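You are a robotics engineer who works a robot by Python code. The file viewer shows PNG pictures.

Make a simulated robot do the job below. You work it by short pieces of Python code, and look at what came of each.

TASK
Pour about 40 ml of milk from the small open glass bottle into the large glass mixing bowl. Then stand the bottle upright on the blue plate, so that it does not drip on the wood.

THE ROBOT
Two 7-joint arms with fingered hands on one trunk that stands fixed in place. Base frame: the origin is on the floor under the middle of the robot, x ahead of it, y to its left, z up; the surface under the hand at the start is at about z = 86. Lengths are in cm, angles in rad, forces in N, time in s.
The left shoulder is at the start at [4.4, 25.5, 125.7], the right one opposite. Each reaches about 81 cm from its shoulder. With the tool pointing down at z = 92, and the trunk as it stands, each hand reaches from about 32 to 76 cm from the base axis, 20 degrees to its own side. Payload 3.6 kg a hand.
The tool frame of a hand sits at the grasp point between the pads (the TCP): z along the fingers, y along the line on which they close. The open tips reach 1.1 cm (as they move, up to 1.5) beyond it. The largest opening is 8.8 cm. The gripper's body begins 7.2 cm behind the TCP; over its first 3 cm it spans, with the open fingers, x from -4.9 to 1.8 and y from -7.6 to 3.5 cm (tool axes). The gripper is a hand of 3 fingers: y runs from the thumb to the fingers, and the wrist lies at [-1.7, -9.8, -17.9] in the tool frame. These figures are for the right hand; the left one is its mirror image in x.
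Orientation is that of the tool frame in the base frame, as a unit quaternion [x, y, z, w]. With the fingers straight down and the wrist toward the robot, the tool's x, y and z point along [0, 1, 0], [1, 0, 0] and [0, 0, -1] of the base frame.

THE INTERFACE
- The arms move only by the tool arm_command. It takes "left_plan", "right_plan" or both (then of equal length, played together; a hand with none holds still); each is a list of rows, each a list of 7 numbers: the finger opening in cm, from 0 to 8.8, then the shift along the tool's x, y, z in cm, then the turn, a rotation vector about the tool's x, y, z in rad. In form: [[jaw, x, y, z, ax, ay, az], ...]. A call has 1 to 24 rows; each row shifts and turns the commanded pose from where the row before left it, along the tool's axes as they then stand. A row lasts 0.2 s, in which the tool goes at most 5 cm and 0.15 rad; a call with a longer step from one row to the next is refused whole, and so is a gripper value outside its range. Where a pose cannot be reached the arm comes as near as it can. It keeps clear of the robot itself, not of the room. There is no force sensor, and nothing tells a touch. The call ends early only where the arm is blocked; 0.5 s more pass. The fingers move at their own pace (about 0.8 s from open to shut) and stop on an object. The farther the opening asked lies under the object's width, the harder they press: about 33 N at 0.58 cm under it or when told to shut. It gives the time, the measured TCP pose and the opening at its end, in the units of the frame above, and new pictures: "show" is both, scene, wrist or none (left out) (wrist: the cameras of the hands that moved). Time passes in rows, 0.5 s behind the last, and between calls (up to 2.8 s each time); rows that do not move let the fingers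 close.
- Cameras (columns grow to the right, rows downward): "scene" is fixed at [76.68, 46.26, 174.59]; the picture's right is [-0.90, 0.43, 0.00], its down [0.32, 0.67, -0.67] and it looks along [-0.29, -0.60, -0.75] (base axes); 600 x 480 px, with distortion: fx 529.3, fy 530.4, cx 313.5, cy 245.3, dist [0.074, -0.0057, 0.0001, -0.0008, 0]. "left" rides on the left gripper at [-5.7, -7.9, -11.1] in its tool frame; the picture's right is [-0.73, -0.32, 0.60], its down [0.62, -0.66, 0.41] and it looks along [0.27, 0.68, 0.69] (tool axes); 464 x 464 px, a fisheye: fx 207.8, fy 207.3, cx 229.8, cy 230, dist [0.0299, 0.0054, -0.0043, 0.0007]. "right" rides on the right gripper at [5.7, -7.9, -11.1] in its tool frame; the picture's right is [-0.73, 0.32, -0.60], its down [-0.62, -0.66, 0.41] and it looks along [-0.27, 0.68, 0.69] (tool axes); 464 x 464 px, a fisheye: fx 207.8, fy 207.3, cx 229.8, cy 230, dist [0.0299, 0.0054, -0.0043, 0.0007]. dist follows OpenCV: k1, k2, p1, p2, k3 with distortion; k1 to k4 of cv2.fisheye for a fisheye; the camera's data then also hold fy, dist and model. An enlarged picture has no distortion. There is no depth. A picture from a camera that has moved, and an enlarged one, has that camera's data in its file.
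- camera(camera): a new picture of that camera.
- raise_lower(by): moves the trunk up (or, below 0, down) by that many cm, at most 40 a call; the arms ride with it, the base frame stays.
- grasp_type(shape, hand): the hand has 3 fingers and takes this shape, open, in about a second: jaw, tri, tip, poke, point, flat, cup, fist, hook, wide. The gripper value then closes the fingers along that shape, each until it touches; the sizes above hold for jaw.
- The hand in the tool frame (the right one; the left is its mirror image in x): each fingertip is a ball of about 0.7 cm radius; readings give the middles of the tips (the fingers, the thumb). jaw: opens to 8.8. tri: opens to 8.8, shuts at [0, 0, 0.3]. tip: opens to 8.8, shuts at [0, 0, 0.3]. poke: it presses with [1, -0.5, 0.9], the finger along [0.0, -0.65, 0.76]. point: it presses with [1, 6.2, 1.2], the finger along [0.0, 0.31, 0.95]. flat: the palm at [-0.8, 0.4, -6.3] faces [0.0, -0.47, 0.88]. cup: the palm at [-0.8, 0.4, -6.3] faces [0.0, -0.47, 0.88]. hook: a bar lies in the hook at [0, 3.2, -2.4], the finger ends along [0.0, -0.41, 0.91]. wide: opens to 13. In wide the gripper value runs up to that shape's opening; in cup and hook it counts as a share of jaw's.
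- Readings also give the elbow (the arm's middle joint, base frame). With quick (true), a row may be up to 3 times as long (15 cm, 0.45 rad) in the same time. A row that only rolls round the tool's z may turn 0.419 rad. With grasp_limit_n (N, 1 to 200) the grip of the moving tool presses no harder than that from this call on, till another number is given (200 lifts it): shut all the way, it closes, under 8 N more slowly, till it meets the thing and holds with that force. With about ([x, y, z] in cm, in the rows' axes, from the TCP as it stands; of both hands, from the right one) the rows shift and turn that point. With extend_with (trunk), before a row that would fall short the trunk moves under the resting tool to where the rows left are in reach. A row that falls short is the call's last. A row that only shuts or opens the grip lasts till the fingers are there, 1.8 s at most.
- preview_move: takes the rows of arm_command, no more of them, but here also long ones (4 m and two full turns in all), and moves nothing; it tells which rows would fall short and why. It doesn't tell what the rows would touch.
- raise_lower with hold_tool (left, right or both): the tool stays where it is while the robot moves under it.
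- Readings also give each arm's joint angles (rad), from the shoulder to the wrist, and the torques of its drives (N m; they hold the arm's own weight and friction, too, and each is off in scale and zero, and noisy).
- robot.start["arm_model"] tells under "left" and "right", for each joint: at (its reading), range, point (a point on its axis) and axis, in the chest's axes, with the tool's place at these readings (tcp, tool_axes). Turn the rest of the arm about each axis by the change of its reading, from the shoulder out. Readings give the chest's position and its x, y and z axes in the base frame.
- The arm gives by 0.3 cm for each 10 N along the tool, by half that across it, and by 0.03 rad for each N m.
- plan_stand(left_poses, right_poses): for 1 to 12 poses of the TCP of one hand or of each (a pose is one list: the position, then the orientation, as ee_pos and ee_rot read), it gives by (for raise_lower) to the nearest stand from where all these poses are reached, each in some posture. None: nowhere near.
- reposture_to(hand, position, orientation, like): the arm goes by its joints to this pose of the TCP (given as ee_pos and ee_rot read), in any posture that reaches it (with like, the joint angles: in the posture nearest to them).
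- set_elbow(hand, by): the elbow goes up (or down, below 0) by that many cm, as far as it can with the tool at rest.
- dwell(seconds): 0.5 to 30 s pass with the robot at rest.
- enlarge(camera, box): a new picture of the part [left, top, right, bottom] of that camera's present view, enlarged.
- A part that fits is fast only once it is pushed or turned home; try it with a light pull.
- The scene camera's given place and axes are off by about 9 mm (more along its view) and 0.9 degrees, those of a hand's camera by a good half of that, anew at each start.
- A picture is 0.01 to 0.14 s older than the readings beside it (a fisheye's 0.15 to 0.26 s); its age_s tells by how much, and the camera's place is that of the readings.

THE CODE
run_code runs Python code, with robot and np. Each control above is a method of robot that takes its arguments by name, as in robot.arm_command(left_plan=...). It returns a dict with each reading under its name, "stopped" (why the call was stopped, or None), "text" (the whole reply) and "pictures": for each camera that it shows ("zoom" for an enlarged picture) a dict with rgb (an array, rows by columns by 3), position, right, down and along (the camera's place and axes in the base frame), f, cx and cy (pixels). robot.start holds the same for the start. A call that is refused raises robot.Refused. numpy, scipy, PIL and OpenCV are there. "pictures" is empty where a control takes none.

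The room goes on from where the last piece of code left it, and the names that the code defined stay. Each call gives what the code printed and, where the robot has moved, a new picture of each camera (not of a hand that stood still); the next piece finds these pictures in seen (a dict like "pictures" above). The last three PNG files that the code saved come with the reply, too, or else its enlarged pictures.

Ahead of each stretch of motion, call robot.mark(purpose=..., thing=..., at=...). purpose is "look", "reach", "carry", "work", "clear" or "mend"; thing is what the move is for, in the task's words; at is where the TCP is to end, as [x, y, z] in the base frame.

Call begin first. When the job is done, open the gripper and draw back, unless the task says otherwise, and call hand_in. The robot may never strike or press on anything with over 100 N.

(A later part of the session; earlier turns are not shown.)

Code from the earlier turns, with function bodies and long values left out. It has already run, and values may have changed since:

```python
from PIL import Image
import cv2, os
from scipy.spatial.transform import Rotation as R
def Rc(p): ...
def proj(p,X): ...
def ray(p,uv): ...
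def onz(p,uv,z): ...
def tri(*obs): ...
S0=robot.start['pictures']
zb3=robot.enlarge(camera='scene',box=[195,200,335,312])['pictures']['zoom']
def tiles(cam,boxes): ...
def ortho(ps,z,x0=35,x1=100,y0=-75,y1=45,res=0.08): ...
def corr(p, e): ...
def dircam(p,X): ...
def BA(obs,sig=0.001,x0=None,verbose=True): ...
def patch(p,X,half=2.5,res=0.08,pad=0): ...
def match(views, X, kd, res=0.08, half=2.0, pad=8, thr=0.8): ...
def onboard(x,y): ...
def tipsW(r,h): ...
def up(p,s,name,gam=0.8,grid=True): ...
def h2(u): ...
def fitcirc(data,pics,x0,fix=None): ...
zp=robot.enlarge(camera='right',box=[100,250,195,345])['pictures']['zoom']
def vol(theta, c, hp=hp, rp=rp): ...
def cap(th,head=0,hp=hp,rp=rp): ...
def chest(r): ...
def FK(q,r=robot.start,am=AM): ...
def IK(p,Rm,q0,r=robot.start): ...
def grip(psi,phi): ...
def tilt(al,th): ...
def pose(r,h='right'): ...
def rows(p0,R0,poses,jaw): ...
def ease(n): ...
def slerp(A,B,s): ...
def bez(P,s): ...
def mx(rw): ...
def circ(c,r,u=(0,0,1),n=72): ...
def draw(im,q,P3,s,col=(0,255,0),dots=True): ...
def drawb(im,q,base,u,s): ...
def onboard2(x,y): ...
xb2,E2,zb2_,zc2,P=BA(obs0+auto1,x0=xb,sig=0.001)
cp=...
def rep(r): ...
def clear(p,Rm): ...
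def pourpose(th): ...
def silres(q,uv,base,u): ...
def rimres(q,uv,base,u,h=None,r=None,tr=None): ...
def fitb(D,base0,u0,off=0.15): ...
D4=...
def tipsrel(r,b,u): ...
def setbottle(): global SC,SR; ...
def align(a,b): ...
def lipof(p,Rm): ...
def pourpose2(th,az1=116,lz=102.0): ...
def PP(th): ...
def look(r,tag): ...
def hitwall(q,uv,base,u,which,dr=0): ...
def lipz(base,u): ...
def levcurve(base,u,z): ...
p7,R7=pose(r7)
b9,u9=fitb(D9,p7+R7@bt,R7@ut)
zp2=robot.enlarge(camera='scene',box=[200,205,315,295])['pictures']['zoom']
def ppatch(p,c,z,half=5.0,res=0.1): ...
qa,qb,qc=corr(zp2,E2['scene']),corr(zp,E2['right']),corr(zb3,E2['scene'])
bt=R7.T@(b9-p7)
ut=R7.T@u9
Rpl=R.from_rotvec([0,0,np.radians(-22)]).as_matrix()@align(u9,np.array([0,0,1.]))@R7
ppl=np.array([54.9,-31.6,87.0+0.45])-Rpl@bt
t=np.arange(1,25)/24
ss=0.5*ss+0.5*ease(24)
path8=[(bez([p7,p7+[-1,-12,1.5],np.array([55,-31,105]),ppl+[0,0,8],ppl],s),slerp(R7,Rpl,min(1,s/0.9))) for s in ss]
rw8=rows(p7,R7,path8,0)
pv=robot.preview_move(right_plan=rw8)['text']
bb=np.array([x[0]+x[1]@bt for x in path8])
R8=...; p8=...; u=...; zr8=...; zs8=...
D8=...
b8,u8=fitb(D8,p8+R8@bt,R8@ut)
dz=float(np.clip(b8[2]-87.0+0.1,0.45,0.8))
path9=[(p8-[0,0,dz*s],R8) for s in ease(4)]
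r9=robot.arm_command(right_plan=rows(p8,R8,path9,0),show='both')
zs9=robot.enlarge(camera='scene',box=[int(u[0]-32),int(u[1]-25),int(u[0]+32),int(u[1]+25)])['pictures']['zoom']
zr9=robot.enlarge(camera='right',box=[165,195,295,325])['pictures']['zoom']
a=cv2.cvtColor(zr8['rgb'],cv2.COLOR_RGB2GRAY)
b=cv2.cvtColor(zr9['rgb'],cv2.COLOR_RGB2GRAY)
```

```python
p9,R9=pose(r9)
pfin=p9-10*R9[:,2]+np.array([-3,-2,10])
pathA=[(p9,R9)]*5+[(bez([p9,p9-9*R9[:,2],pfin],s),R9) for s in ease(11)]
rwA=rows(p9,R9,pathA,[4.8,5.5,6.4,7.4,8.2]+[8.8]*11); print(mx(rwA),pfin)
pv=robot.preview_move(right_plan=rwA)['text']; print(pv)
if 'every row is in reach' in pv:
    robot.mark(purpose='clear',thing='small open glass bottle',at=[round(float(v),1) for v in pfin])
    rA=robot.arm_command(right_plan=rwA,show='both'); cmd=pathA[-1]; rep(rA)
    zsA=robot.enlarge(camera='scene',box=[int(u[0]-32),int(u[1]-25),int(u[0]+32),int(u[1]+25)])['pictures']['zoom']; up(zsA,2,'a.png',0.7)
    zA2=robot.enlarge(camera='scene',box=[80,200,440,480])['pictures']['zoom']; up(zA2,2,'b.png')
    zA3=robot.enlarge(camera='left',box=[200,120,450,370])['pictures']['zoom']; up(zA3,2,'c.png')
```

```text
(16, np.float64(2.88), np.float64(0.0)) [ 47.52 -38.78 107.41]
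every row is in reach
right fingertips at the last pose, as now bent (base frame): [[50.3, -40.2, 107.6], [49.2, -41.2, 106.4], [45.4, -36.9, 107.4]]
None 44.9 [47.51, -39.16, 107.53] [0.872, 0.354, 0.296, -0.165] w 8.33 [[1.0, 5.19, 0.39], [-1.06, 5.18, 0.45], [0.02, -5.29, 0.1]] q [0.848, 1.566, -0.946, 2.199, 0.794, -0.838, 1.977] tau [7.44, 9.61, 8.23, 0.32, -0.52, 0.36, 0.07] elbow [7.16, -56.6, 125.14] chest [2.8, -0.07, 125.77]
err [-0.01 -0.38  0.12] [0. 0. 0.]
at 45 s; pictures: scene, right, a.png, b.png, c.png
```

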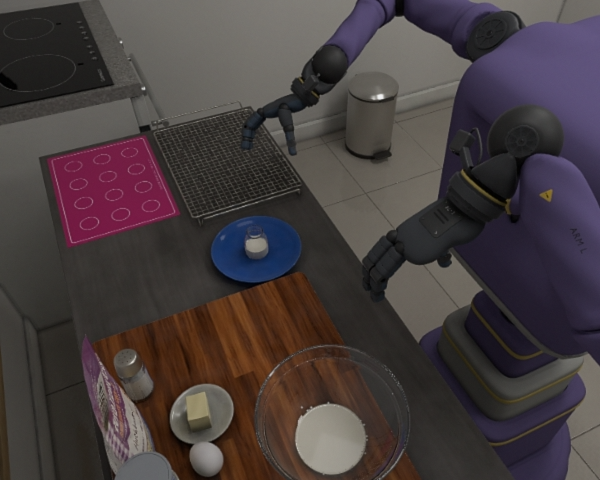

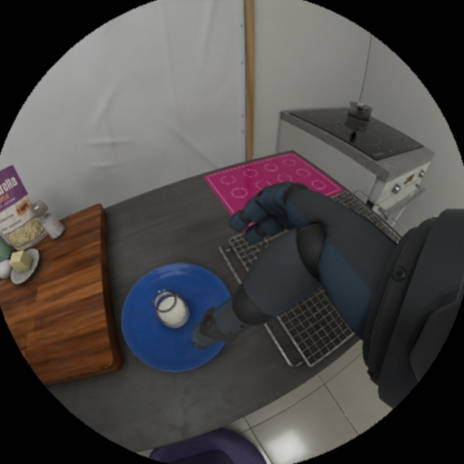

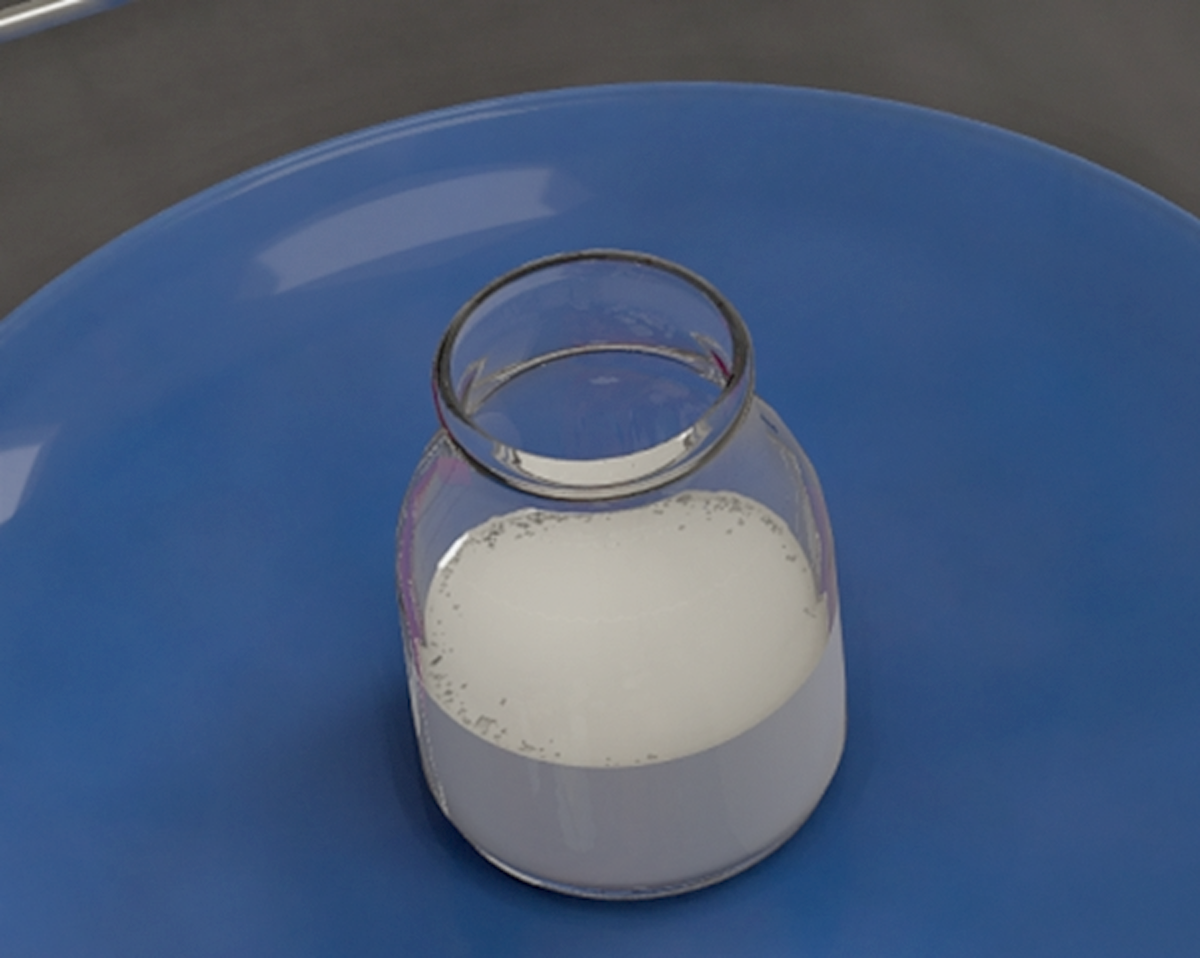

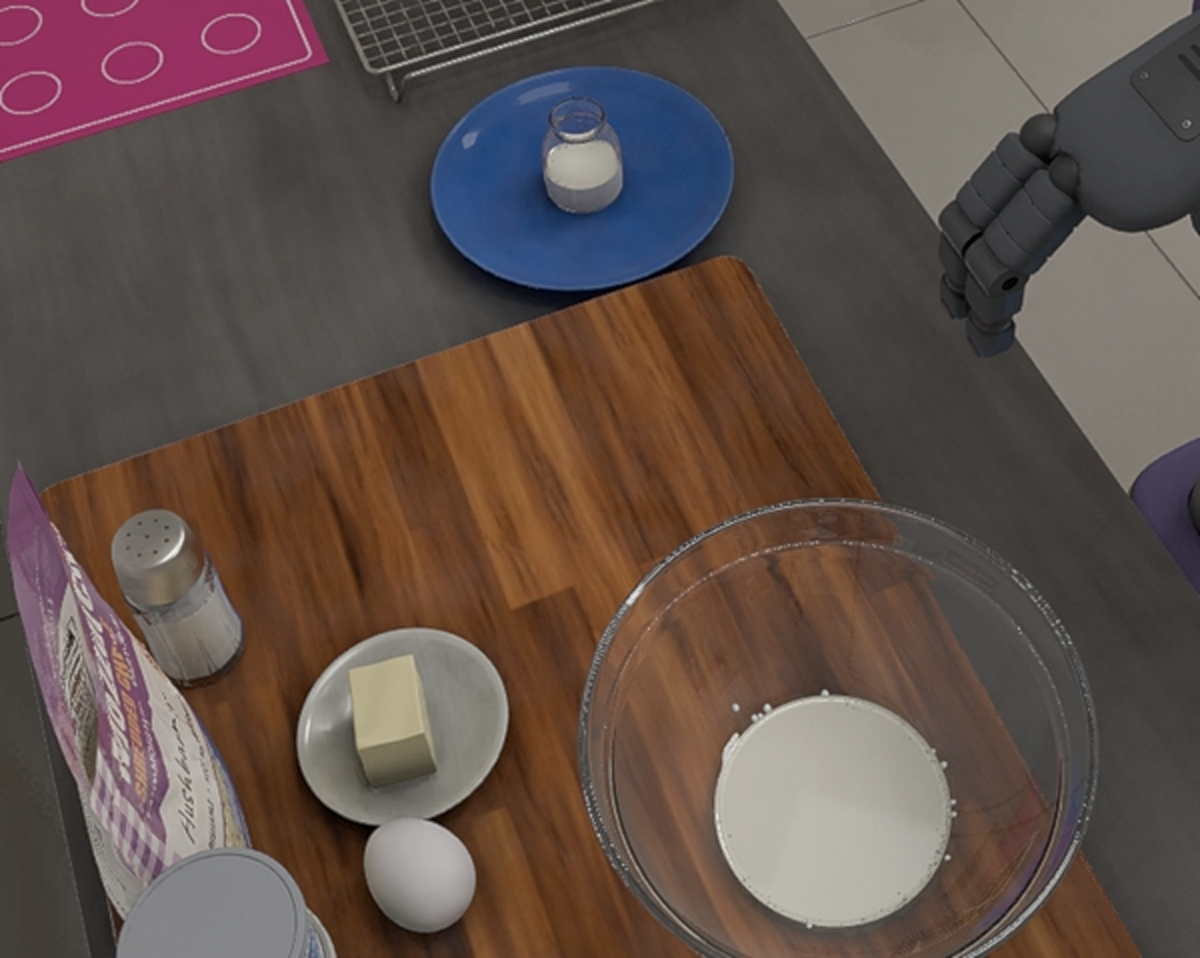

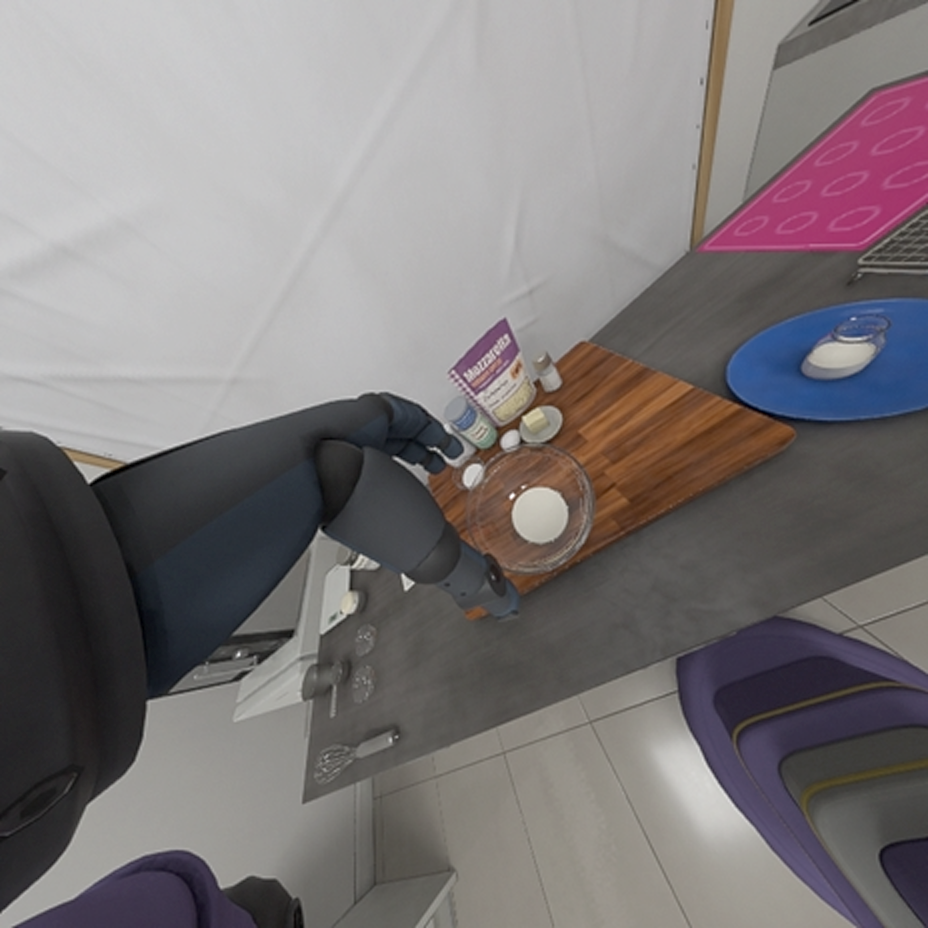

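Request:
hand_in()

```text
Handed in.
```

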